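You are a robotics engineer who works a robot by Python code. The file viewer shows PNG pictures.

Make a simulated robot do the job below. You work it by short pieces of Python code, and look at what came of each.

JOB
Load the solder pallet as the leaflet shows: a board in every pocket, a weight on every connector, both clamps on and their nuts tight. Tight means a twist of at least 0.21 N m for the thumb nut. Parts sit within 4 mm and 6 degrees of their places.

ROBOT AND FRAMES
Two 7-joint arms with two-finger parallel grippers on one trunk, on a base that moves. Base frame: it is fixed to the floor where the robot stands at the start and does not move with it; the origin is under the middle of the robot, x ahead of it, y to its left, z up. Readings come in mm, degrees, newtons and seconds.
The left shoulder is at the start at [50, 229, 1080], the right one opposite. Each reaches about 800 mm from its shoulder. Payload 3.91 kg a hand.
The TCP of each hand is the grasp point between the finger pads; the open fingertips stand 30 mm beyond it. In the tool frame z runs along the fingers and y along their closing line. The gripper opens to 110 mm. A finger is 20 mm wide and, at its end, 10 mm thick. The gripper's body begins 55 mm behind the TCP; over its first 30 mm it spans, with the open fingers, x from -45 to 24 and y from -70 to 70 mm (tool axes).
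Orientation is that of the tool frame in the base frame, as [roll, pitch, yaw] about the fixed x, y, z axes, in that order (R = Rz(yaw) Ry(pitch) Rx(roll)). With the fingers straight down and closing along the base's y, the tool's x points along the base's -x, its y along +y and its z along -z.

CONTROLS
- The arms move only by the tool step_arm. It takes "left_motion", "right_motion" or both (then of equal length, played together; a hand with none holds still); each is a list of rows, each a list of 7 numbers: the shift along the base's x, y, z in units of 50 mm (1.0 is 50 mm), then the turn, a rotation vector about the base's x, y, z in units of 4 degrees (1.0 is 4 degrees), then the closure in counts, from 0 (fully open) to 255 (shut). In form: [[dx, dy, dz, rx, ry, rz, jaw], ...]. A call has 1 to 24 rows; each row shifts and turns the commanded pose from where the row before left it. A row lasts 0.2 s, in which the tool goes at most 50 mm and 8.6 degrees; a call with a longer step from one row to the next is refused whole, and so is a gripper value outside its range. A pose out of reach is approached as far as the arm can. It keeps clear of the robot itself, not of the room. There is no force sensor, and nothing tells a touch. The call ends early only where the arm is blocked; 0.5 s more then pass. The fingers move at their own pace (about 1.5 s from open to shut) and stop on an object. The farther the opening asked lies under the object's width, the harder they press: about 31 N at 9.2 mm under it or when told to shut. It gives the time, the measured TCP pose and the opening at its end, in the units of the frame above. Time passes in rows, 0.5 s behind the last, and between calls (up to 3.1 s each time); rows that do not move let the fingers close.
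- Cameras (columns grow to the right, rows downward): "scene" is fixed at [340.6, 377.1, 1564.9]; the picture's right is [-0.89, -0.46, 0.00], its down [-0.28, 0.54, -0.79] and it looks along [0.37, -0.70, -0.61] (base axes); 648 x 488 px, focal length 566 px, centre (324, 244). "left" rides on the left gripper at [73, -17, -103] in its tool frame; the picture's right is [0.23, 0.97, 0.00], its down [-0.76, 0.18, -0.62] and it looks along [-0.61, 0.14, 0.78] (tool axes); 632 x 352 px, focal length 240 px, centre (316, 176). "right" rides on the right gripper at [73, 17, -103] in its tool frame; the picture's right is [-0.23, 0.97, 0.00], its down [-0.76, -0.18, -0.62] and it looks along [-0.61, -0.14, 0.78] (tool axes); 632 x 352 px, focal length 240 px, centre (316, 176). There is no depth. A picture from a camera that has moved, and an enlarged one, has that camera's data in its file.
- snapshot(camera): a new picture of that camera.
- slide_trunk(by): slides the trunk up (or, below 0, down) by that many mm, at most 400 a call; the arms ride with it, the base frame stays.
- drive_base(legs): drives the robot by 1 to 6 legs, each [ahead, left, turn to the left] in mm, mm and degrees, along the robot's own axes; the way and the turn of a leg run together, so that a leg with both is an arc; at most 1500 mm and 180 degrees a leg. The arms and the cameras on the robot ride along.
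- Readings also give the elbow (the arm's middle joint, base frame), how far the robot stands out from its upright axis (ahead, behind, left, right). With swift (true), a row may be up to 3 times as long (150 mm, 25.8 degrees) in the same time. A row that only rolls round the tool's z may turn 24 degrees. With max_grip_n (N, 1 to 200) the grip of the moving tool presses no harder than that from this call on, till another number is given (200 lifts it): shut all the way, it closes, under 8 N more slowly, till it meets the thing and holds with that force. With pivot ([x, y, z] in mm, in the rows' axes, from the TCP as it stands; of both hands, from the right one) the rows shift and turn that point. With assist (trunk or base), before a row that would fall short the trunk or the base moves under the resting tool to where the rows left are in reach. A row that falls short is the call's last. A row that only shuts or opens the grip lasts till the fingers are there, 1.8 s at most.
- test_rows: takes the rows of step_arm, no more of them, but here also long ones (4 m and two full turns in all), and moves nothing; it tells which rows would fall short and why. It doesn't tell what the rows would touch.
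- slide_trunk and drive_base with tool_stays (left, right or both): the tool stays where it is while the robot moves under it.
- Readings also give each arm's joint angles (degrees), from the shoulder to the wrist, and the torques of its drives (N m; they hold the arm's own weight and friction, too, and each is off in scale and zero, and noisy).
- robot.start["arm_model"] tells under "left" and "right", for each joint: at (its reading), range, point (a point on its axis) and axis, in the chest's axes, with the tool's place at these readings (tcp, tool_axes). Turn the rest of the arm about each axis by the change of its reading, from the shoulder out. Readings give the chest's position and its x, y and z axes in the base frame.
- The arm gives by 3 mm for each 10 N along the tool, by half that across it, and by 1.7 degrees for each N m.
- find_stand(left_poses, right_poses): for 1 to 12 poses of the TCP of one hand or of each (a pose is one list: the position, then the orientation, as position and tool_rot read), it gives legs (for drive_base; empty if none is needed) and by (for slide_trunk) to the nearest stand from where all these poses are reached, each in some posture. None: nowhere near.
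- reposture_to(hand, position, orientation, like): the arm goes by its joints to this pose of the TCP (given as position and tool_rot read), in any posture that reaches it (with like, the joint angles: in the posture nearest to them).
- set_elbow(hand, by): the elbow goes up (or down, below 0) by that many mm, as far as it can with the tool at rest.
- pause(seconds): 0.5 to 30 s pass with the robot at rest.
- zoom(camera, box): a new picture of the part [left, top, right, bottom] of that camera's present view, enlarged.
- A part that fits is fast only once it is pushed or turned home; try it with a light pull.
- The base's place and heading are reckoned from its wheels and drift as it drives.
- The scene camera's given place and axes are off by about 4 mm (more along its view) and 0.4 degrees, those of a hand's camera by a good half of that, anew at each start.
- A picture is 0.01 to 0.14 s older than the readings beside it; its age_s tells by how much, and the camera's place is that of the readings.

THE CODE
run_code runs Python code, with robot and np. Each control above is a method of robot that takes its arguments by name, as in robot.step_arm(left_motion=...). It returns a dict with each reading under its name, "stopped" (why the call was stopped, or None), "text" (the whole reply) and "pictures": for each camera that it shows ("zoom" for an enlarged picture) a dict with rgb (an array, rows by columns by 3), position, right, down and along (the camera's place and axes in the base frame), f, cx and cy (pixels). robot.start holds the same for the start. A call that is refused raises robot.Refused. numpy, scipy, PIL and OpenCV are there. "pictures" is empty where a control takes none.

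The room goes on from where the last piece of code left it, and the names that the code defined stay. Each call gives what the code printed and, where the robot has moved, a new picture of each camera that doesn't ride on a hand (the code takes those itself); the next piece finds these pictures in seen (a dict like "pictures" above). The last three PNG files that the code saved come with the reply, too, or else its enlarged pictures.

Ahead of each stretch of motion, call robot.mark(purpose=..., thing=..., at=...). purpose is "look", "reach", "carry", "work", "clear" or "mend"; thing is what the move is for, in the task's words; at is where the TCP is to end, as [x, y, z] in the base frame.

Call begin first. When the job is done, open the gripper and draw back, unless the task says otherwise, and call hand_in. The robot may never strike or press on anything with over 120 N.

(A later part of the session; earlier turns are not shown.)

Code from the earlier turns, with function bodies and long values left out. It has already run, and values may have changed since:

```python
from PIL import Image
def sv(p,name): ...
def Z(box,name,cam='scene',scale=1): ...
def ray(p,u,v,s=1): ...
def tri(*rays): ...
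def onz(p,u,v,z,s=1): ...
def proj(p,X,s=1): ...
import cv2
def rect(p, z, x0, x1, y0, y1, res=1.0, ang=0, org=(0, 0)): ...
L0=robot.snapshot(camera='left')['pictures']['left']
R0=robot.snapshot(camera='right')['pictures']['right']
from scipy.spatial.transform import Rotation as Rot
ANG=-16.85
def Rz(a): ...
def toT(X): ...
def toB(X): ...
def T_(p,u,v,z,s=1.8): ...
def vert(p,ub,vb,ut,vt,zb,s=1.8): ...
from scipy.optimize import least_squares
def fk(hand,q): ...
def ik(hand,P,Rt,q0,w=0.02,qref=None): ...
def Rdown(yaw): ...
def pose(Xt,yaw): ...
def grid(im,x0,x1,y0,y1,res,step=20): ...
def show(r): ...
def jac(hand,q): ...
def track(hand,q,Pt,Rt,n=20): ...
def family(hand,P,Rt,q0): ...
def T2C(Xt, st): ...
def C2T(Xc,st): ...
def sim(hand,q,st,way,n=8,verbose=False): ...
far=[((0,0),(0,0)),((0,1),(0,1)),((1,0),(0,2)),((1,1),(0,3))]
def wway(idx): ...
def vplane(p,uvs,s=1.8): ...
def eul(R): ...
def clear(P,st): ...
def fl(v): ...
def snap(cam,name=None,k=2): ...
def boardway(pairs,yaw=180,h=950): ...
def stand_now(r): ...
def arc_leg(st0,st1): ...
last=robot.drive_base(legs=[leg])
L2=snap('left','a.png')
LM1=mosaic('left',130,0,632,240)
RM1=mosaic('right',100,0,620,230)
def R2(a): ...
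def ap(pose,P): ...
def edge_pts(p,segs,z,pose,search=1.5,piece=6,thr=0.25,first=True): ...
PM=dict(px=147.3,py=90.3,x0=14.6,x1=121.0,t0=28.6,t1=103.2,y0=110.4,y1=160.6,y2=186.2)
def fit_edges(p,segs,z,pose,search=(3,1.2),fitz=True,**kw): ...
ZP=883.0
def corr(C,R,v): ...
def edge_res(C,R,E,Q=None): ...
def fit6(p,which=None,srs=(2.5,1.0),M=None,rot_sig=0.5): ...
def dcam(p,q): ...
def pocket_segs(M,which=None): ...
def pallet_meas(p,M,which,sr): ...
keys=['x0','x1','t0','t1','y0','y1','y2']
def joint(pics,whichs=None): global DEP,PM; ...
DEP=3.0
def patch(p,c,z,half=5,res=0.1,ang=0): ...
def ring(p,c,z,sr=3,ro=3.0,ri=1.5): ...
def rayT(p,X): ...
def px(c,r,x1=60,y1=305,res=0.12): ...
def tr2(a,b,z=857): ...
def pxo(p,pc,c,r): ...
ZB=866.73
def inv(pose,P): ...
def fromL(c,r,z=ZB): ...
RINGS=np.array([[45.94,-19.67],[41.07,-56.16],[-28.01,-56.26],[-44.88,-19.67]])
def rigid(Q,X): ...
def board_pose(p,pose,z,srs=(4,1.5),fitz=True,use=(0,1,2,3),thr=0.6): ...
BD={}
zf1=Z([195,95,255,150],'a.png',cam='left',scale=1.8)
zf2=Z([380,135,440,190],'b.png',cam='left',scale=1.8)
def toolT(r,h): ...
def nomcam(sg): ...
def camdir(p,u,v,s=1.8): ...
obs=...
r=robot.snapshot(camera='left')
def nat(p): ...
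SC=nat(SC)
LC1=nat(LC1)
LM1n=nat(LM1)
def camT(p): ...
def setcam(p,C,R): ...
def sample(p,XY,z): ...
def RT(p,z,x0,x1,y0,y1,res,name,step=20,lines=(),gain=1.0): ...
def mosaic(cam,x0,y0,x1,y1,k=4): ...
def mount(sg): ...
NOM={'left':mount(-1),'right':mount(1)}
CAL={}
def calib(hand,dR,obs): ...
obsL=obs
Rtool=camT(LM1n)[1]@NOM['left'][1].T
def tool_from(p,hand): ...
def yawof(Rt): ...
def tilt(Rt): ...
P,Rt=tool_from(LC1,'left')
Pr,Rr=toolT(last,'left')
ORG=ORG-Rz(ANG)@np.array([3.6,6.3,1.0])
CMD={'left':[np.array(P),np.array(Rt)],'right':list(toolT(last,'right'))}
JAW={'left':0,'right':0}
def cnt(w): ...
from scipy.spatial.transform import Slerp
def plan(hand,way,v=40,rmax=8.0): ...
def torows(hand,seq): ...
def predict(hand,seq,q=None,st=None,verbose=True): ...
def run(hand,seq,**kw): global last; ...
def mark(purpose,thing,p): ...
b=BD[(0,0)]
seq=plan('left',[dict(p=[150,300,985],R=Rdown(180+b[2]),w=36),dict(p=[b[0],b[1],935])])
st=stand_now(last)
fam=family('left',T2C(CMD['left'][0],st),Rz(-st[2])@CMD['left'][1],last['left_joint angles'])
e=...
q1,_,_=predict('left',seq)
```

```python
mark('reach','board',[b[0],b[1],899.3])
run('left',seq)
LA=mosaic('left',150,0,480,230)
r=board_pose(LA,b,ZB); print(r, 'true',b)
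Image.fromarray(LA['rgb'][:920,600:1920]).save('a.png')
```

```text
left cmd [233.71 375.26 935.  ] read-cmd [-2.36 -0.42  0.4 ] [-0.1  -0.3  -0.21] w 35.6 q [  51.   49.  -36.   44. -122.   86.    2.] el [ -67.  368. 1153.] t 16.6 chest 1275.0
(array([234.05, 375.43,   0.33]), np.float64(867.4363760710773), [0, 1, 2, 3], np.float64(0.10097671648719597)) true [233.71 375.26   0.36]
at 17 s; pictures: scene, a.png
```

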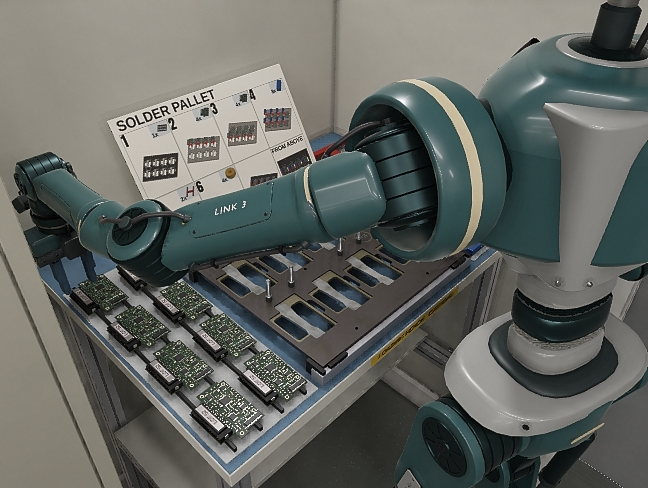

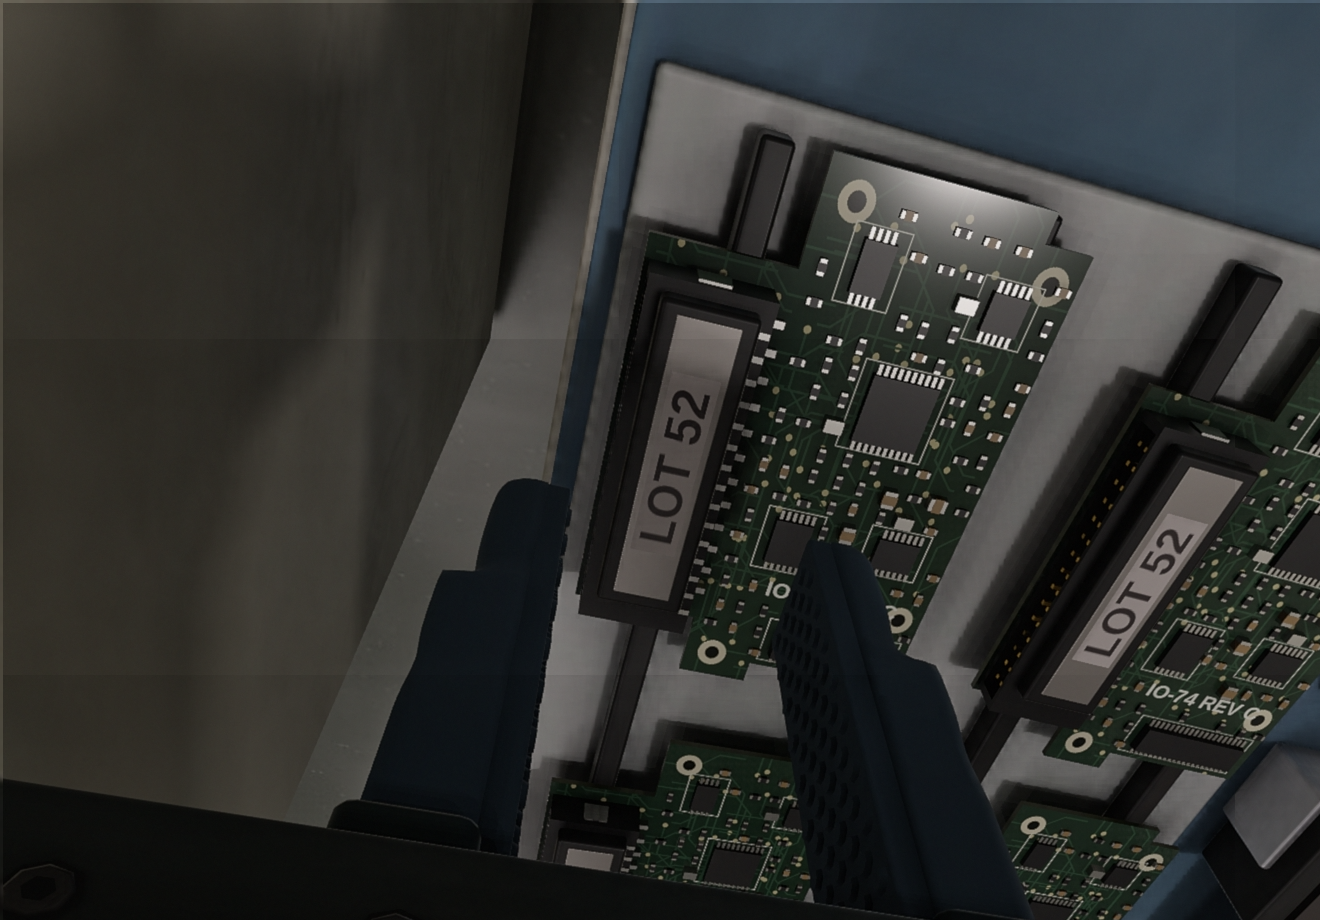

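```python
BZ={k:ZB for k in BD}
def camguess(p,hand):
    P,Rt=CMD[hand]; return setcam(p,P+Rt@CAL[hand][0],Rt@CAL[hand][1])
def ring_meas(p,poses,sr,thr=0.7):
    C,R=camT(p); out=[]
    for pose,z in poses:
        for q in ap(pose,RINGS):
            X,sc=ring(p,q,z,sr)
            if X is not None and sc>thr:
                d=(np.r_[X,z]-C)@R; d=d/d[2]
                out+= [(-1,q,np.array([1.,0]),z,d),(-1,q,np.array([0,1.]),z,d)]
    return out
def locate(p,hand,boards=(),pockets=(),srs=(4,1.2),rot_sig=0.3,verbose=True):
    p=camguess(p,hand); p0=p; C0,R0_=camT(p0); v=np.zeros(6)
    for sr in srs:
        E=ring_meas(p,[(BD[k],BZ[k]) for k in boards],sr); nr=len(E)//2
        if pockets: E=E+pallet_meas(p,PM,pockets,min(sr,2.5))
        r=least_squares(lambda v:np.r_[edge_res(*corr(C0,R0_,v),E),v[:3]*0.005,v[3:]*0.05/rot_sig],v,loss='cauchy',f_scale=0.12); v=r.x
        p=setcam(p,*corr(C0,R0_,v))
    P,Rt=tool_from(p,hand)
    if verbose: print('seen tool',P,'-cmd',P-CMD[hand][0],'drot',np.degrees(Rot.from_matrix(Rt@CMD[hand][1].T).as_rotvec()),'rings',nr,'edges',len(E)-2*nr,'med',np.median(abs(r.fun[:len(E)])).round(3))
    return p,P,Rt
LAc,P,Rt=locate(LA,'left',boards=[(0,0),(0,1),(1,0),(1,1)],rot_sig=2)
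print('reading cam',dcam(LA,LAc))
```

```text
seen tool [229.98 374.09 937.31] -cmd [-3.73 -1.17  2.31] drot [-0.16 -0.22 -0.01] rings 11 edges 0 med 0.016
reading cam [-1.04  0.36 -0.36 -0.1  -0.21  0.15]
at 17 s; pictures: none, as the robot has not moved
```

```python
STUD=np.array([[-8.97,154.23],[-8.97,101.05],[-9.0,-26.68],[-9.0,-79.9]]); ZSTUD=928.2
PKO=np.array([66.55,173.05]); SCALE=1.0
def rescale(k):
    global RINGS,ZB,SC,LC1,STUD,ZSTUD,PKO,SCALE,DEP
    piv=np.array([0,0,ZP])
    for key in ['px','py']+keys: PM[key]*=k
    RINGS=RINGS*k; ZB=ZP+(ZB-ZP)*k; STUD=STUD*k; ZSTUD=ZP+(ZSTUD-ZP)*k; PKO=PKO*k; SCALE*=k
    for b_ in BD: BD[b_]=BD[b_]*[k,k,1]; BZ[b_]=ZP+(BZ[b_]-ZP)*k
    SC=setcam(SC,piv+(camT(SC)[0]-piv)*k,camT(SC)[1]); LC1=setcam(LC1,piv+(camT(LC1)[0]-piv)*k,camT(LC1)[1])
rescale(1.0085)
LAc,P,Rt=locate(LA,'left',boards=[(0,0),(0,1),(1,0),(1,1)],rot_sig=2,srs=(6,1.2))
LOG=[]
def sync(hand,P,Rt,p=None):
    """take the seen pose as the hand's present pose"""
    LOG.append(dict(hand=hand,cmd=CMD[hand][0].copy(),seen=P.copy(),Rseen=Rt.copy(),read=np.array(last[hand+'_position']),rrot=last[hand+'_tool_rot'],st=last['robot x, y, heading']))
    CMD[hand]=[np.array(P),np.array(Rt)]
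sync('left',P,Rt)
b=BD[(0,0)]; ZG=ZB+32.5
seq=plan('left',[dict(p=[b[0],b[1],ZG+14],R=Rdown(180+b[2]),v=14),dict(p=[b[0],b[1],ZG],v=7)])
predict('left',seq); run('left',seq)
LA=mosaic('left',150,0,480,230)
LAc,P,Rt=locate(LA,'left',boards=[(0,0),(0,1),(1,0),(1,1)],rot_sig=2)
Image.fromarray(LA['rgb'][:920,600:1920]).save('a.png')
```

```text
seen tool [232.51 377.47 938.59] -cmd [-1.2   2.22  3.59] drot [-0.18 -0.23  0.  ] rings 10 edges 0 med 0.015
pred clear(cab,wall,tab) [ 59. 589. 149.] err 0.0 q [  54.   44.  -38.   32. -124.   81.   -3.] elbow [ -57.  344. 1149.]
left cmd [235.7  378.45 899.09] read-cmd [ 0.77 -2.89 -2.89] [ 0.3   0.   -0.11] w 35.4 q [  52.   44.  -38.   34. -124.   80.   -2.] el [ -60.  348. 1145.] t 17.7 chest 1275.0
seen tool [236.   378.19 900.42] -cmd [ 0.3  -0.25  1.33] drot [ 0.19 -0.12  0.05] rings 7 edges 0 med 0.024
at 18 s; pictures: scene, a.png
```

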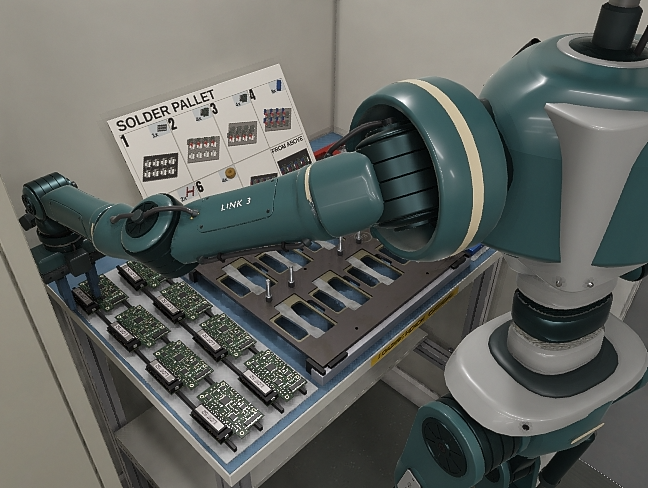

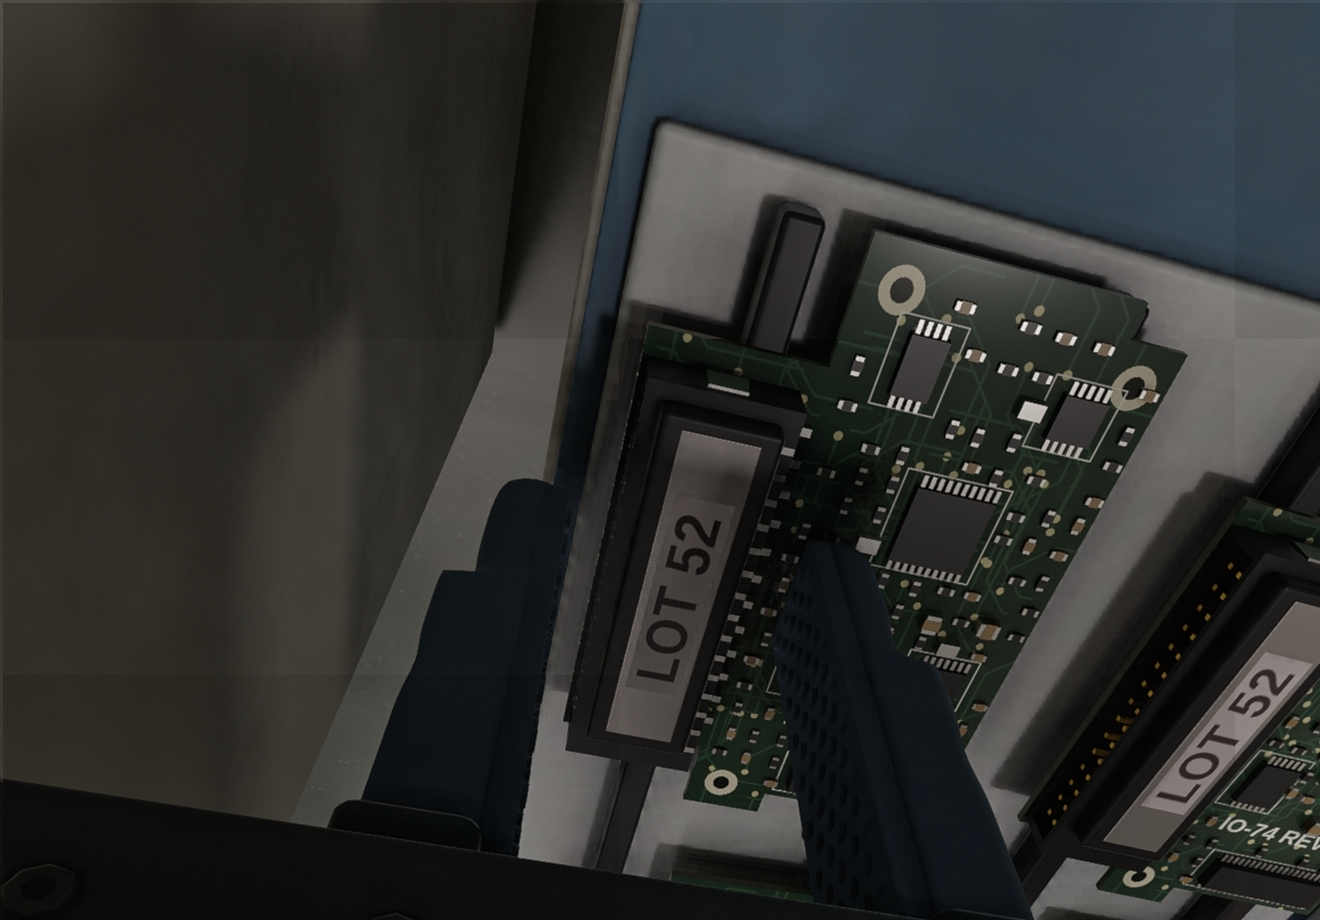

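```python
sync('left',P,Rt)
seq=plan('left',[dict(p=[b[0],b[1],ZG],R=Rdown(180+b[2]),n=1)])+[]
seq.append((seq[-1][0],seq[-1][1],255.))
run('left',seq,max_grip_n=22)
def held_board(p,hand='left',guess=None,z=None):
    """board pose in the tool frame from its rings (PnP with a prior), p with the camera anywhere"""
    p=setcam(p,np.zeros(3),np.eye(3)); c,Rc=CAL[hand]
    # a frame with the tool at the origin, axes as the bench's for yaw 180
    F=Rdown(180); C0=F@c; R0_=F@Rc; v=np.array([0,0,32.5,0,0,0.]) if guess is None else np.array(guess)
    for sr in (3,1.2):
        q=setcam(p,*corrT(C0,R0_,v)); E=ring_meas(q,[((0,0,0),0.)],sr,0.65)
        r=least_squares(lambda v:np.r_[edge_res(*corrT(C0,R0_,v),E),v[3:]*0.01],v,loss='cauchy',f_scale=0.12); v=r.x
    return v,len(E)//2,np.abs(r.fun[:len(E)]).max(),setcam(p,*corrT(C0,R0_,v))
def corrT(C0,R0_,v):
    D=Rot.from_rotvec(np.radians(v[3:6])).as_matrix(); return v[:3]+D@C0,D@R0_
LA=mosaic('left',150,0,480,230)
print('tool in board frame',held_board(LA)[:3])
LAc,P,Rt=locate(LA,'left',boards=[(0,1),(1,0),(1,1),(0,0)],rot_sig=2)
Image.fromarray(LA['rgb'][:920,600:1920]).save('a.png')
```

```text
left cmd [235.7  378.45 899.09] read-cmd [ 0.87 -2.55 -2.99] [-0.1   0.3   0.09] w 20.2 q [  53.   44.  -38.   33. -123.   80.   -3.] el [ -58.  345. 1148.] t 19.3 chest 1275.0
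tool in board frame (array([ 0.52,  0.15, 33.66, -0.01,  0.18, -0.7 ]), 4, np.float64(0.0152093203710848))
seen tool [235.83 377.88 900.09] -cmd [ 0.14 -0.57  1.  ] drot [-0.05  0.09  0.3 ] rings 7 edges 0 med 0.073
at 19 s; pictures: scene, a.png
```

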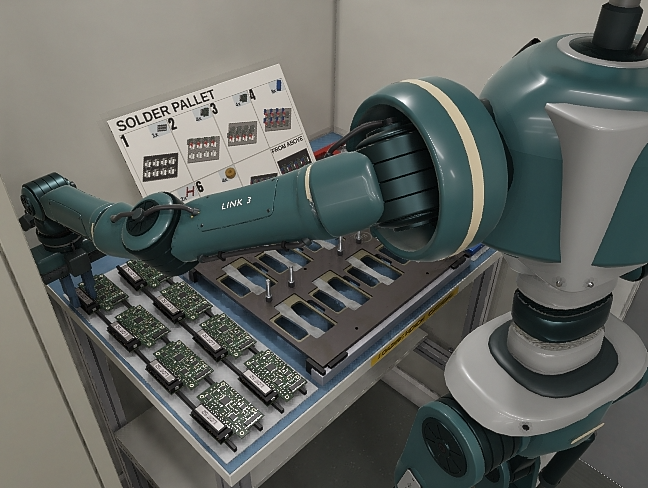

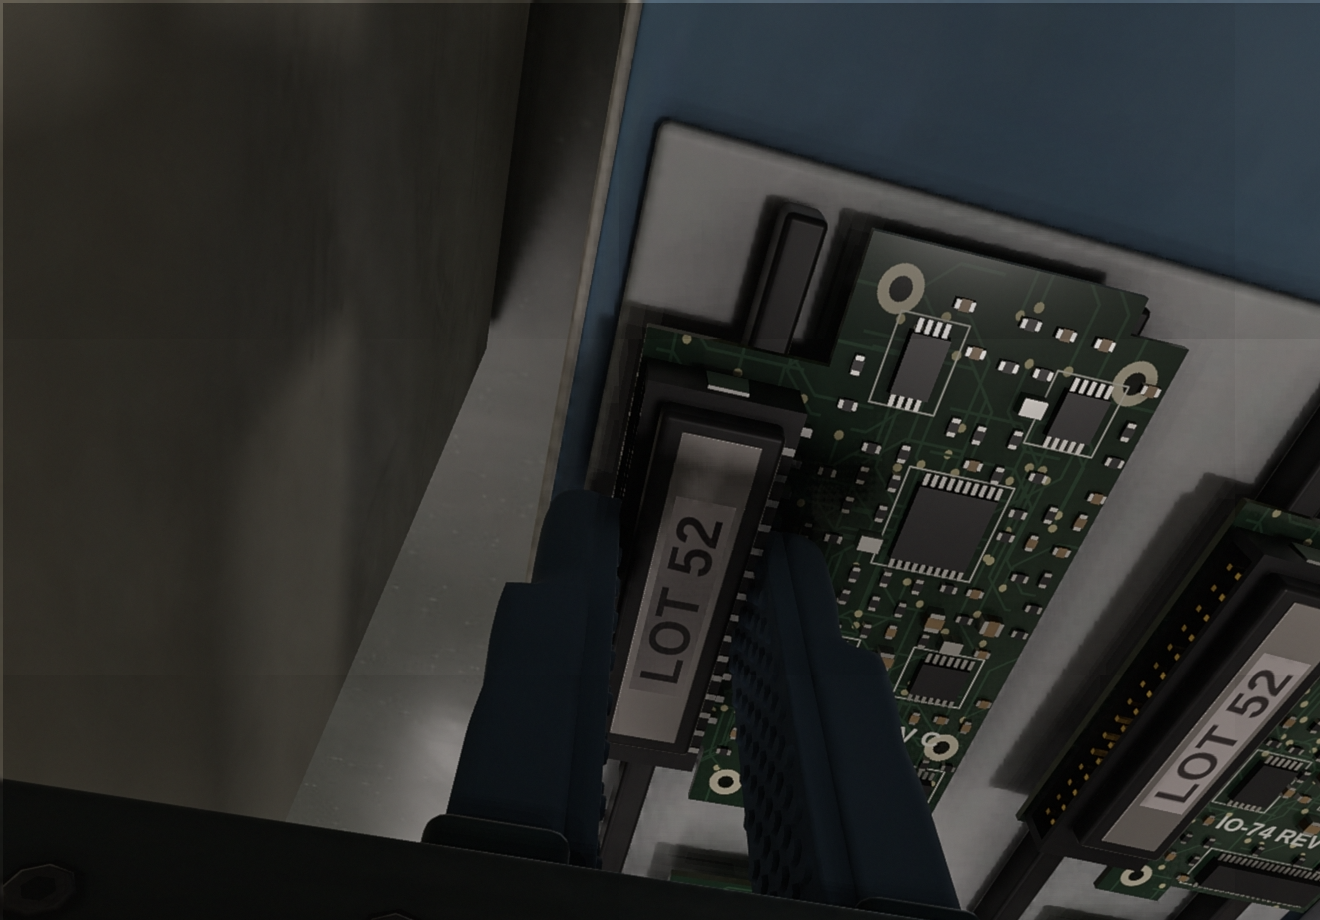

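```python
print('torques at grip',last['left_joint torques'])
sync('left',P,Rt)
vb=held_board(LA)[0]
def pocket_xy(k): return PKO-np.array([k[0]*PM['px'],k[1]*PM['py']])
ZPCB=ZP-DEP+1.6
def tool_for_board(v,xy,zb,yaw=0):
    D=Rot.from_rotvec(np.radians(v[3:6])).as_matrix()
    return np.r_[xy,zb]+Rz(yaw)@v[:3],Rz(yaw)@D@Rdown(180)
Pp,Rp=tool_for_board(vb,pocket_xy((0,0)),ZPCB)
P0=CMD['left'][0]
mark('carry','board',Pp)
seq=plan('left',[dict(p=P0+[0,0,12],v=12),dict(p=P0+[-8,-3,42],v=25),dict(p=[150,300,950],v=35),dict(p=Pp+[22,25,32],R=Rp,v=35),dict(p=Pp+[0,0,14],v=16)])
predict('left',seq); run('left',seq); print(last['left_joint torques'])
LA=mosaic('left',150,0,630,230)
vb2=held_board(LA,guess=vb); print('tool in board frame',vb2[:3])
LAc,P,Rt=locate(LA,'left',pockets=[(0,1),(0,2),(1,0),(1,1),(1,2)],srs=(5,2,1),rot_sig=2)
Image.fromarray(LA['rgb'][:920,600:2520]).resize((1440,690),Image.LANCZOS).save('a.png')
```

```text
torques at grip [9.97, 5.07, 1.34, 2.85, -0.06, -0.26, 0.15]
pred clear(cab,wall,tab) [ 39. 571. 152.] err 0.0 q [  28.   52.  -38.  104. -123.   95.   51.] elbow [-131.  399. 1105.]
left cmd [ 67.64 174.67 929.26] read-cmd [-0.6   0.26 -6.46] [ 0.21  0.22 -0.25] w 20.1 q [  26.   51.  -37.  104. -124.   95.   50.] el [-132.  397. 1100.] t 22.1 chest 1275.6
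[8.79, 5.56, 4.56, 3.39, 0.0, -0.16, 0.03]
tool in board frame (array([ 0.47,  0.16, 33.52, -0.07,  0.23, -0.66]), 4, np.float64(0.01741876331279002))
seen tool [ 71.9  173.24 935.8 ] -cmd [ 4.26 -1.43  6.55] drot [ 1.79  0.88 -0.68] rings 0 edges 44 med 0.232
at 22 s; pictures: scene, a.png
```

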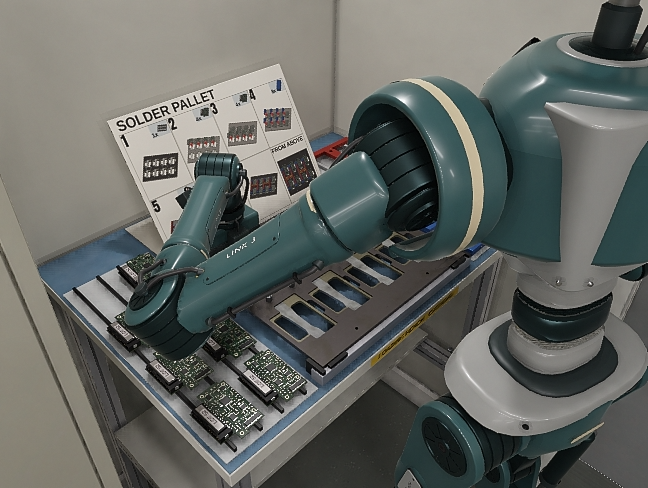

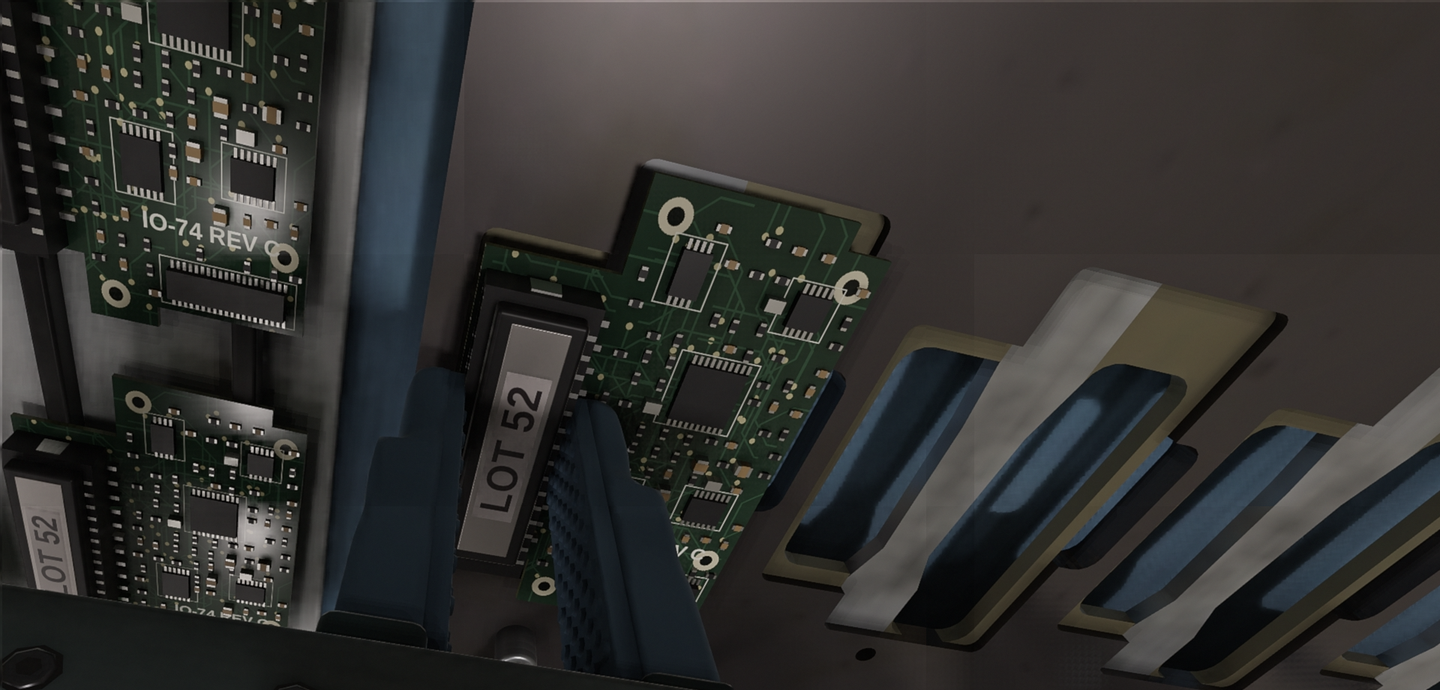

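```python
def coarse(p,pockets,rng=(5,5,6),step=0.75):
    """shift of the camera that best lays the pocket edges on the picture's edges"""
    g=np.log(cv2.GaussianBlur(p['rgb'].astype(np.float32),(0,0),2.0)+12)
    gx=cv2.Sobel(g,cv2.CV_32F,1,0)/8; gy=cv2.Sobel(g,cv2.CV_32F,0,1)/8
    C,R=camT(p); X=[];Tn=[]
    for k,(a,b,n) in enumerate(pocket_segs(PM)):
        if (k//36,(k//9)%4) not in pockets: continue
        side=-(C[:2]-(np.array(a)+b)/2)@np.array(n); z=ZP-DEP if side>0 else ZP
        m=max(2,int(np.linalg.norm(b-a)/3))
        for t in np.linspace(0,1,m): X.append(np.r_[a+(b-a)*t,z]); Tn.append(np.r_[(b-a)/np.linalg.norm(b-a),0])
    X=np.array(X);Tn=np.array(Tn); d=proj(p,X+Tn)-proj(p,X); d/=np.linalg.norm(d,axis=1)[:,None]; N=np.c_[-d[:,1],d[:,0]]
    H,W=g.shape[:2]; best=(-1,None)
    G=np.stack(np.meshgrid(*[np.arange(-r,r+.01,step) for r in rng],indexing='ij'),-1).reshape(-1,3)
    uv=proj(p,X[None]-G[:,None]); u=uv[...,0].astype(int);v=uv[...,1].astype(int); ok=(u>2)&(u<W-3)&(v>2)&(v<H-3)
    u=np.clip(u,0,W-1);v=np.clip(v,0,H-1)
    sc=(np.minimum(np.linalg.norm(gx[v,u]*N[:,0,None]+gy[v,u]*N[:,1,None],axis=-1),0.08)*ok).sum(1)
    return G[sc.argmax()]
def locate(p,hand,boards=(),pockets=(),srs=(1.5,0.8),rot_sig=0.5,verbose=True,rng=(5,5,6),shift=(0,0,0)):
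    p=camguess(p,hand); C0,R0_=camT(p); v=np.r_[shift,0,0,0.]; p=setcam(p,*corr(C0,R0_,v))
    if pockets: v[:3]+=coarse(p,pockets,rng); p=setcam(p,*corr(C0,R0_,v))
    else: srs=(max(rng),)+tuple(srs)
    for sr in srs:
        E=ring_meas(p,[(BD[k],BZ[k]) for k in boards],sr+1); nr=len(E)//2
        if pockets: E=E+pallet_meas(p,PM,pockets,sr)
        r=least_squares(lambda v:np.r_[edge_res(*corr(C0,R0_,v),E),v[:3]*0.005,v[3:]*0.05/rot_sig],v,loss='cauchy',f_scale=0.12); v=r.x
        p=setcam(p,*corr(C0,R0_,v))
    P,Rt=tool_from(p,hand); med=np.median(abs(r.fun[:len(E)]))
    if verbose: print('seen tool',P,'-cmd',P-CMD[hand][0],'drot',np.degrees(Rot.from_matrix(Rt@CMD[hand][1].T).as_rotvec()),'rings',nr,'edges',len(E)-2*nr,'med',med.round(3))
    p['med']=med; p['n']=len(E)
    return p,P,Rt
LAc,P,Rt=locate(LA,'left',pockets=[(0,1),(0,2)])
LAc,P,Rt=locate(LA,'left',boards=[(1,1),(2,1)])
LAc,P,Rt=locate(LA,'left',pockets=[(0,1),(0,2)],boards=[(1,1),(2,1)])
print(dcam(LA,LAc))
```

```text
seen tool [ 66.89 174.15 923.39] -cmd [-0.75 -0.52 -5.87] drot [-0.52 -0.45  0.43] rings 0 edges 75 med 0.073
seen tool [ 68.98 175.45 927.05] -cmd [ 1.35  0.78 -2.21] drot [ 0.13  0.28 -0.1 ] rings 3 edges 0 med 0.007
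seen tool [ 66.97 174.17 923.45] -cmd [-0.67 -0.5  -5.8 ] drot [-0.51 -0.44  0.42] rings 0 edges 75 med 0.074
[-0.16  4.38 -1.88 -0.65 -0.92  0.79]
at 22 s; pictures: none, as the robot has not moved
```

```python
LAr,P,Rt=locate(LA,'left',boards=[(1,1),(2,1)])
lines=[(a,b) for a,b,n in pocket_segs(PM)]
RT(LAr,883,-20,140,-80,200,0.2,'a.png',lines=lines,gain=1.5)
E=pallet_meas(LAr,PM,[(0,0),(0,1),(0,2)],1.5); res=edge_res(*camT(LAr),E); ks=np.array([e[0] for e in E])
print(np.array([[np.median(res[ks==9*i+k]) if (ks==9*i+k).any() else np.nan for k in range(9)] for i in range(3)]))
E=pallet_meas(LAc,PM,[(0,0),(0,1),(0,2)],1.5); res=edge_res(*camT(LAc),E); ks=np.array([e[0] for e in E])
print(np.array([[np.median(res[ks==9*i+k]) if (ks==9*i+k).any() else np.nan for k in range(9)] for i in range(3)]))
```

```text
seen tool [ 68.98 175.45 927.05] -cmd [ 1.35  0.78 -2.21] drot [ 0.13  0.28 -0.1 ] rings 3 edges 0 med 0.007
[[-1.39 -0.02  0.12   nan -1.31  0.35  0.   -0.87 -0.36]
 [ 0.26 -0.2   0.22 -0.21 -0.18 -0.16 -0.24  0.32  0.18]
 [  nan -0.34 -0.56 -0.31 -0.48 -0.16 -0.28  0.41   nan]]
[[-0.59 -0.54 -0.5    nan -0.41 -0.35 -1.24 -0.1  -0.27]
 [ 0.09  0.01  0.14  0.14 -0.05  0.13  0.21 -0.38 -0.07]
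 [  nan -0.01 -0.07  0.02  0.04 -0.17  0.58  0.09   nan]]
at 22 s; pictures: a.png
```

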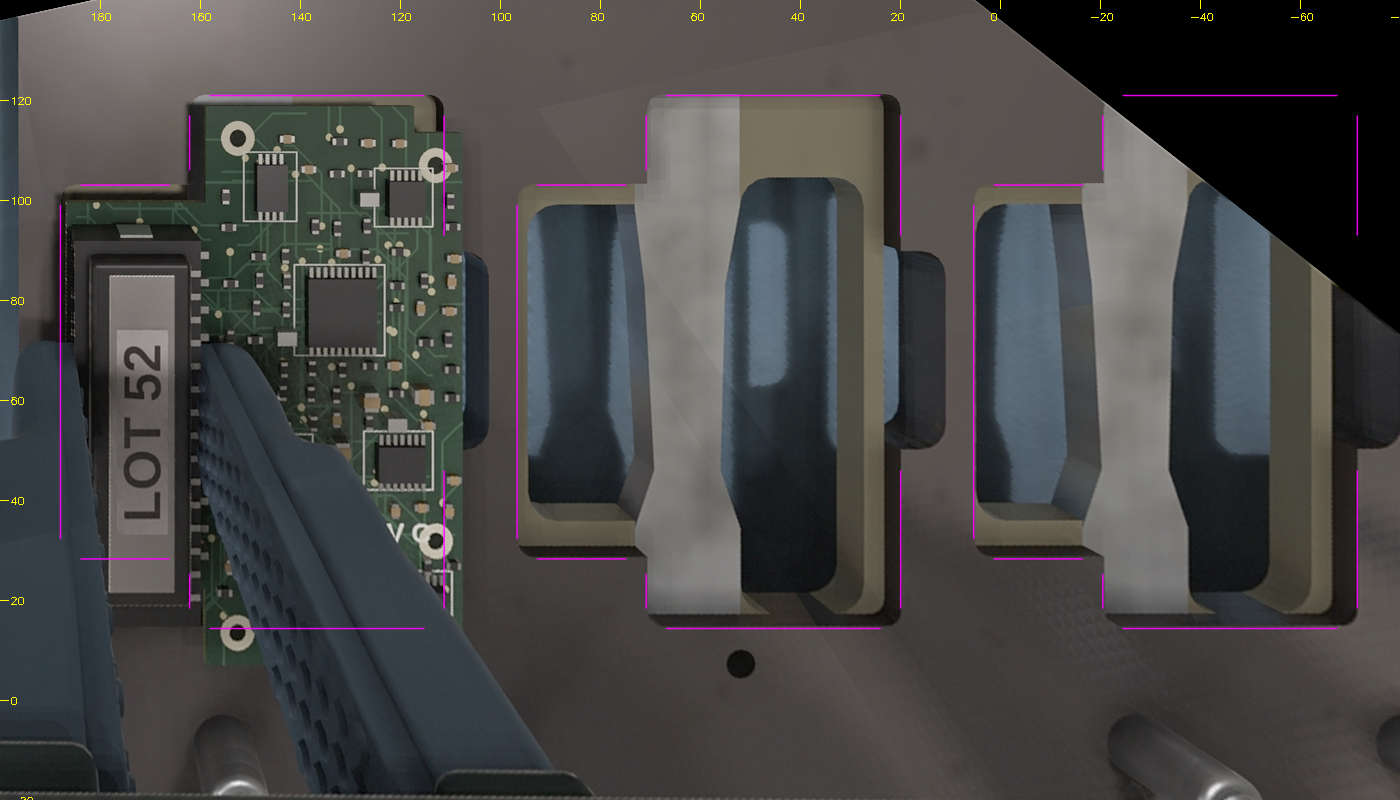

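```python
def locate(p,hand,boards=(),pockets=(),rot_sig=0.5,verbose=True,rng=5,shift=(0,0,0)):
    p=camguess(p,hand); C0,R0_=camT(p); v=np.r_[shift,0,0,0.]; p=setcam(p,*corr(C0,R0_,v))
    bl=[(BD[k],BZ[k]) for k in boards]
    E=ring_meas(p,bl,rng)
    if len(E)>=4:
        v=least_squares(lambda v:np.r_[edge_res(*corr(C0,R0_,v),E),v[:3]*0.01,v[3:]*1.0],v,loss='soft_l1',f_scale=0.3).x
    elif pockets: v[:3]+=coarse(p,pockets,(rng,)*3)
    p=setcam(p,*corr(C0,R0_,v))
    for sr,fs,rs in ((1.6,0.6,0.3),(1.0,0.25,0.15),(0.7,0.1,0.05)):
        E=ring_meas(p,bl,sr+1)*3; nr=len(E)//6
        if pockets: E=E+pallet_meas(p,PM,pockets,sr)
        r=least_squares(lambda v:np.r_[edge_res(*corr(C0,R0_,v),E),v[:3]*0.005,v[3:]*rs/rot_sig],v,loss='soft_l1' if fs>0.2 else 'cauchy',f_scale=fs); v=r.x
        p=setcam(p,*corr(C0,R0_,v))
    P,Rt=tool_from(p,hand); med=np.median(abs(r.fun[:len(E)]))
    if verbose: print('seen tool',P,'-cmd',P-CMD[hand][0],'drot',np.degrees(Rot.from_matrix(Rt@CMD[hand][1].T).as_rotvec()),'rings',nr,'edges',len(E)-6*nr,'med',med.round(3))
    p['med']=med; p['n']=len(E)
    return p,P,Rt
LAc,P,Rt=locate(LA,'left',pockets=[(0,1),(0,2)])
LAc,P,Rt=locate(LA,'left',pockets=[(0,1),(0,2)],boards=[(1,1),(2,1)])
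print(dcam(LA,LAc))
E=pallet_meas(LAc,PM,[(0,0),(0,1),(0,2)],1.); res=edge_res(*camT(LAc),E); ks=np.array([e[0] for e in E])
print(np.array([[np.median(res[ks==9*i+k]) if (ks==9*i+k).any() else np.nan for k in range(9)] for i in range(3)]))
```

```text
seen tool [ 66.87 174.17 923.39] -cmd [-0.77 -0.5  -5.87] drot [-0.53 -0.47  0.43] rings 0 edges 75 med 0.065
seen tool [ 68.85 175.5  926.89] -cmd [ 1.21  0.83 -2.37] drot [ 0.13  0.32 -0.18] rings 3 edges 71 med 0.025
[ 3.23  3.83  0.79 -0.01 -0.16  0.2 ]
[[-0.    0.09  0.01   nan -0.86  0.39  0.15  0.01 -0.48]
 [-0.03 -0.01 -0.01 -0.03  0.    0.01  0.01  0.03 -0.06]
 [  nan -0.01 -0.89 -0.02 -0.19  0.15  0.07  0.     nan]]
at 22 s; pictures: none, as the robot has not moved
```

```python
def board_in_bench(P,Rt,v):
    D=Rot.from_rotvec(np.radians(v[3:6])).as_matrix(); Rb=Rt@(D@Rdown(180)).T
    return P-Rb@v[:3],np.degrees(Rot.from_matrix(Rb).as_rotvec())
sync('left',P,Rt); vb=vb2[0]
Pp,Rp=tool_for_board(vb,pocket_xy((0,0)),ZPCB)
seq=plan('left',[dict(p=Pp+[0,0,6],R=Rp,n=1),dict(p=Pp+[0,0,-0.3],n=2)])
run('left',seq)
LA=mosaic('left',150,0,630,230)
vb3=held_board(LA,guess=vb); print('tool in board frame',vb3[:3])
LAc,P,Rt=locate(LA,'left',pockets=[(0,1),(0,2)],boards=[(1,1),(2,1)])
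print('board',board_in_bench(P,Rt,vb3[0]),'target',pocket_xy((0,0)),ZPCB)
RT(LAc,882,0,135,90,200,0.15,'a.png',gain=1.5);
```

```text
left cmd [ 67.59 174.68 914.82] read-cmd [-2.09 -1.89 -2.62] [-0.13 -0.12 -0.19] w 20.1 q [  25.   50.  -37.  103. -125.   93.   50.] el [-135.  396. 1097.] t 23.0 chest 1275.7
tool in board frame (array([ 0.46,  0.16, 33.54, -0.09,  0.2 , -0.64]), 4, np.float64(0.016114256794239168))
seen tool [ 68.49 175.13 915.13] -cmd [0.9  0.45 0.31] drot [-0.2  -0.17  0.01] rings 3 edges 64 med 0.043
board (array([ 68.11, 174.85, 881.59]), array([-0.19, -0.15, -0.01])) target [ 67.12 174.52] 881.6
at 23 s; pictures: scene, a.png
```

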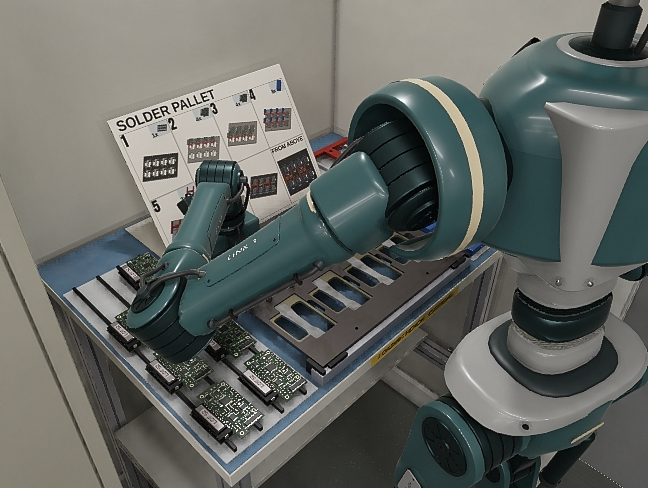

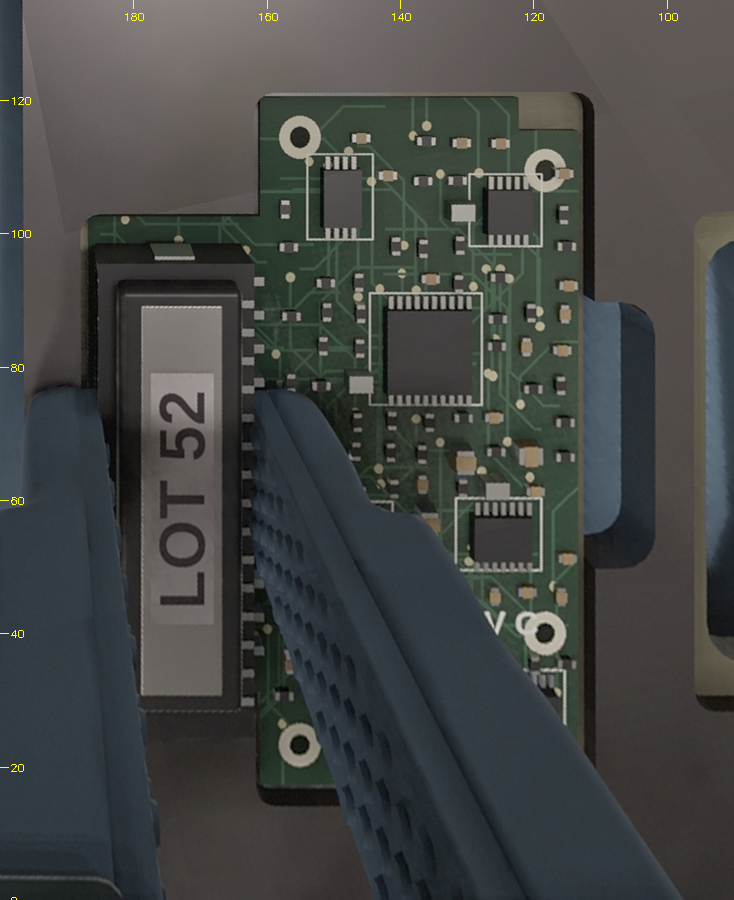

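```python
TRAY=set(BD)-{(0,0)}; PLACED={}
def record(k,pk,P,Rt,v):
    X,rv=board_in_bench(P,Rt,v); BD[k]=np.r_[X[:2],rv[2]]; BZ[k]=ZPCB; PLACED[pk]=k
record((0,0),(0,0),P,Rt,vb3[0])
ZG=ZB+34.4
def jaw(hand,w,**kw):
    run(hand,[(CMD[hand][0],CMD[hand][1],cnt(w))],**kw)
def near_boards(xy,excl=(),d=150):
    return [k for k in BD if k not in excl and abs(BD[k][1]-35-xy[1]+20)<d and -130<BD[k][0]-xy[0]<60]
def release_board():
    mark('clear','board',CMD['left'][0]+[0,0,35]); jaw('left',35)
def reach_board(k,via=(),dx=0):
    b=BD[k]; P0=CMD['left'][0]; G=np.r_[ap(b,(dx,0)),ZG]; Rg=Rdown(180+b[2]-0.4)
    mark('reach','board',G)
    d=G-P0; d[2]=0; u=d/np.linalg.norm(d)
    way=[dict(p=P0+[0,0,18],v=18),dict(p=P0+u*15+[0,0,36],v=28)]+[dict(p=v_) for v_ in via]+[dict(p=G-u*18+[0,0,36],R=Rg,v=42),dict(p=G+[0,0,16],v=22),dict(p=G+[0,0,7],v=10)]
    seq=plan('left',way); q,w,e=predict('left',seq)
    return seq,G,Rg,w,e
def grip_board(k,G,Rg):
    LA=mosaic('left',150,0,480,230)
    LAc,P,Rt=locate(LA,'left',boards=near_boards(G))
    assert LAc['med']<0.08 and np.abs(P-CMD['left'][0]).max()<5
    sync('left',P,Rt)
    seq=plan('left',[dict(p=G,R=Rg,n=2)]); seq.append((seq[-1][0],seq[-1][1],255.))
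    run('left',seq,max_grip_n=22)
    LA=mosaic('left',150,0,480,230); r=held_board(LA,guess=np.r_[inv(BD[k],G[:2]),34,0,0,0]); print('tool in board',r[:3])
    Image.fromarray(LA['rgb'][:920,600:1920]).resize((880,613)).save('a.png')
    assert 18<last['left_gripper_width']<22.5 and r[1]>=3
    TRAY.discard(k)
    return r[0]
release_board()
seq,G,Rg,w,e=reach_board((0,1)); assert w.min()>10 and e<2
run('left',seq)
vb=grip_board((0,1),G,Rg)
```

```text
left cmd [ 67.59 174.68 914.82] read-cmd [-1.9  -1.83 -2.72] [-0.13 -0.12 -0.19] w 35.0 q [  25.   50.  -37.  103. -125.   93.   50.] el [-135.  396. 1097.] t 23.5 chest 1275.6
pred clear(cab,wall,tab) [ 66. 571. 149.] err 0.0 q [  49.   41.  -39.   49. -126.   86.   11.] elbow [ -63.  336. 1131.]
left cmd [231.35 284.9  907.99] read-cmd [-2.7  -2.2  -3.99] [ 0.2  -0.11 -0.41] w 35.0 q [  48.   42.  -40.   52. -125.   85.   12.] el [ -63.  342. 1128.] t 25.7 chest 1275.6
seen tool [229.39 284.99 908.24] -cmd [-1.96  0.1   0.25] drot [ 0.12 -0.14 -0.25] rings 5 edges 0 med 0.031
left cmd [231.35 284.9  900.99] read-cmd [-0.24 -1.03 -2.89] [-0.09  0.2  -0.21] w 20.0 q [  49.   41.  -40.   49. -125.   84.   10.] el [ -64.  335. 1132.] t 27.6 chest 1275.6
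tool in board (array([ 0.51,  0.26, 34.51,  0.01,  0.07, -0.05]), 4, np.float64(0.03351440472838618))
at 28 s; pictures: scene, a.png
```

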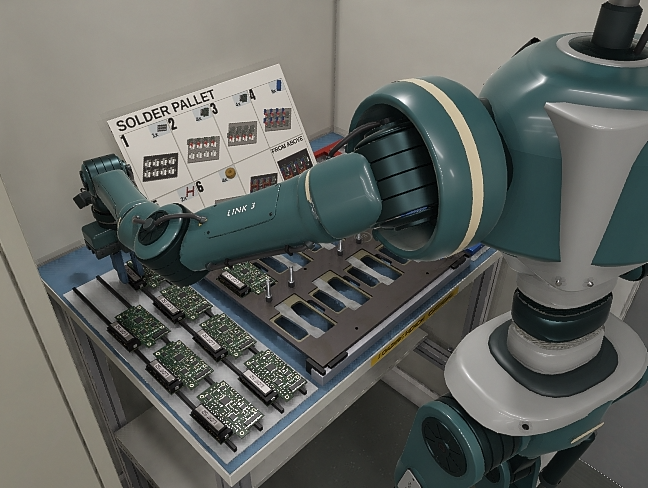

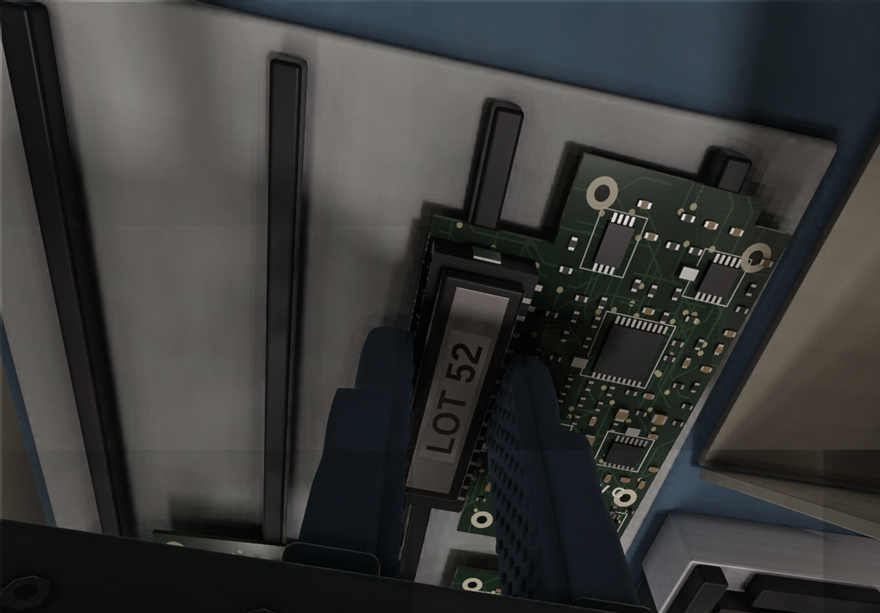

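```python
def empties(pk): return [(i,j) for i in range(2) for j in range(4) if (i,j) not in PLACED and (i,j)!=pk and abs(j-pk[1])<=2 and i==pk[0]]
def look_pallet(k,pk,vb):
    LA=mosaic('left',20,0,630,230)
    r=held_board(LA,guess=vb)
    xy=pocket_xy(pk)
    LAc,P,Rt=locate(LA,'left',pockets=empties(pk),boards=[b for b in near_boards(xy,[k],220) if b in TRAY or b in PLACED.values()])
    X,rv=board_in_bench(P,Rt,r[0]); print('  held',r[0],r[1],'board err',X-np.r_[xy,ZPCB],rv)
    return LAc,P,Rt,r[0],X-np.r_[xy,ZPCB],rv
def carry_board(k,pk,vb,via=(),h=950,dirn=None):
    Pp,Rp=tool_for_board(vb,pocket_xy(pk),ZPCB); P0=CMD['left'][0]
    mark('carry','board',Pp)
    a=np.array(via[0] if via else Pp)-P0; a[2]=0; a/=np.linalg.norm(a)
    u=Pp-np.array(via[-1] if via else P0); u[2]=0; u/=np.linalg.norm(u)
    way=[dict(p=P0+[0,0,12],v=12),dict(p=np.r_[(P0+a*8)[:2],h-8],v=25)]+[dict(p=v_,v=38) for v_ in via]+[dict(p=np.r_[(Pp-u*14)[:2],h-4],R=Rp,v=38),dict(p=Pp+[0,0,18],v=18),dict(p=Pp+[0,0,10],v=10)]
    seq=plan('left',way); q,w,e=predict('left',seq)
    return seq,w,e
def set_board(k,pk,vb):
    LAc,P,Rt,vb,err,rv=look_pallet(k,pk,vb)
    assert LAc['med']<0.07 and np.abs(err[:2]).max()<5 and 5<err[2]<15
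    sync('left',P,Rt)
    Pp,Rp=tool_for_board(vb,pocket_xy(pk),ZPCB)
    run('left',plan('left',[dict(p=Pp+[0,0,5],R=Rp,n=1),dict(p=Pp+[0,0,-0.3],n=2)]))
    LAc,P,Rt,vb,err,rv=look_pallet(k,pk,vb)
    xy=pocket_xy(pk); RT(LAc,882,xy[0]-65,xy[0]+68,xy[1]-85,xy[1]+30,0.2,'b.png',gain=1.5)
    assert abs(err[2])<0.7 and np.abs(rv[:2]).max()<0.8 and np.abs(err[:2]).max()<1.7
    record(k,pk,P,Rt,vb)
seq,w,e=carry_board((0,1),(0,1),vb,via=[[140,270,950],[90,200,950]]); assert w.min()>10 and e<2
run('left',seq)
set_board((0,1),(0,1),vb)
```

```text
pred clear(cab,wall,tab) [ 51. 479. 124.] err 0.0 q [  35.   38.  -44.  100. -129.  100.   58.] elbow [-101.  329. 1077.]
left cmd [ 67.63  83.46 926.11] read-cmd [-0.54 -1.83 -5.11] [-0.01 -0.07 -0.2 ] w 20.0 q [  34.   37.  -44.  100. -131.  100.   58.] el [-102.  326. 1071.] t 30.4 chest 1275.2
seen tool [ 69.68  86.2  925.23] -cmd [ 2.06  2.73 -0.88] drot [-0.45  0.09  0.27] rings 8 edges 62 med 0.128
  held [ 0.49  0.2  34.21 -0.04  0.24 -0.09] 4 board err [2.13 2.56 9.42] [-0.4  -0.08  0.31]
Traceback (most recent call last):
  File "code50", line 30, in <module>
    set_board((0,1),(0,1),vb)
    ~~~~~~~~~^^^^^^^^^^^^^^^^
  File "code50", line 20, in set_board
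    assert LAc['med']<0.07 and np.abs(err[:2]).max()<5 and 5<err[2]<15
           ^^^^^^^^^^^^^^^^^^^^^^^^^^^^^^^^^^^^^^^^^^^^^^^^^^^^^^^^^^^
AssertionError
at 30 s; pictures: scene, 232_zoom.png, 233_zoom.png, 234_zoom.png
```

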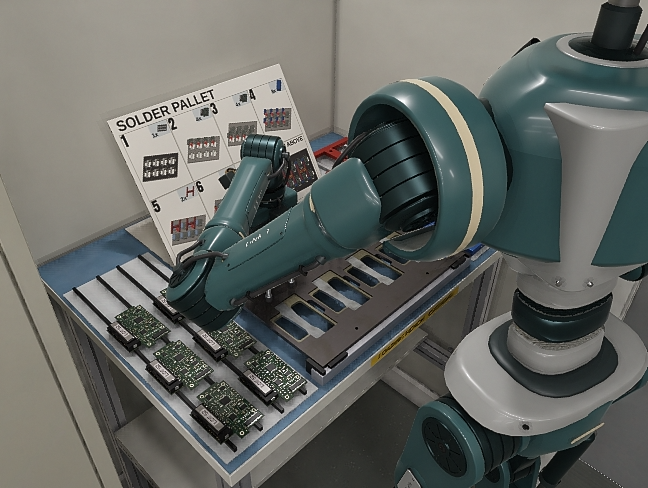

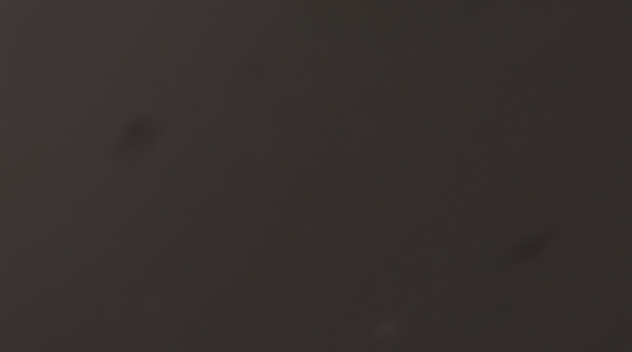

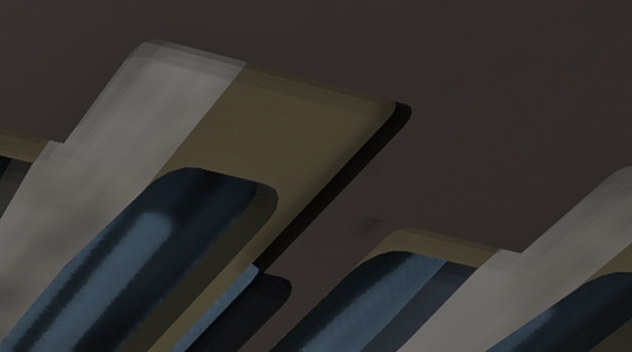

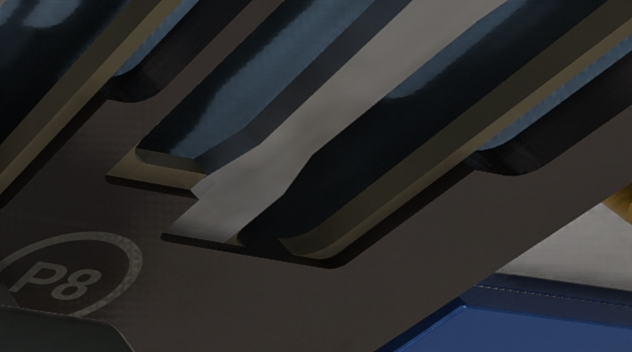

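```python
LA=mosaic('left',20,0,630,230)
LAc,P,Rt=locate(LA,'left',pockets=[(0,2),(0,3)],boards=[(1,1),(2,1)])
print(board_pose(LAc,BD[(0,0)],ZPCB,srs=(2,1.2)),BD[(0,0)])
E=pallet_meas(LAc,PM,None,1.); res=edge_res(*camT(LAc),E); ks=np.array([e[0] for e in E])
print(np.array([[np.median(res[ks==9*i+k]) if (ks==9*i+k).any() else np.nan for k in range(9)] for i in range(4)]))
RT(LAc,883,-20,140,-130,220,0.25,'a.png',lines=lines,gain=1.5);
```

```text
seen tool [ 69.54  84.25 925.33] -cmd [ 1.91  0.78 -0.78] drot [-0.03  0.01 -0.05] rings 4 edges 69 med 0.02
(array([ 68.11, 173.26,  -0.09]), np.float64(881.5382429263454), [0, 1, 2, 3], np.float64(0.024080942637652925)) [ 68.11 174.85  -0.01]
[[-0.2  -0.14  0.02  0.64 -0.49 -0.12   nan -0.71 -0.07]
 [-0.08   nan -0.08   nan -0.13 -0.14  0.33  0.18  0.52]
 [-0.07 -0.01 -0.89 -0.02  0.01  0.02 -0.01  0.02 -0.05]
 [  nan -0.01 -0.03 -0.03 -0.1   0.11  0.07  0.     nan]]
at 30 s; pictures: a.png
```

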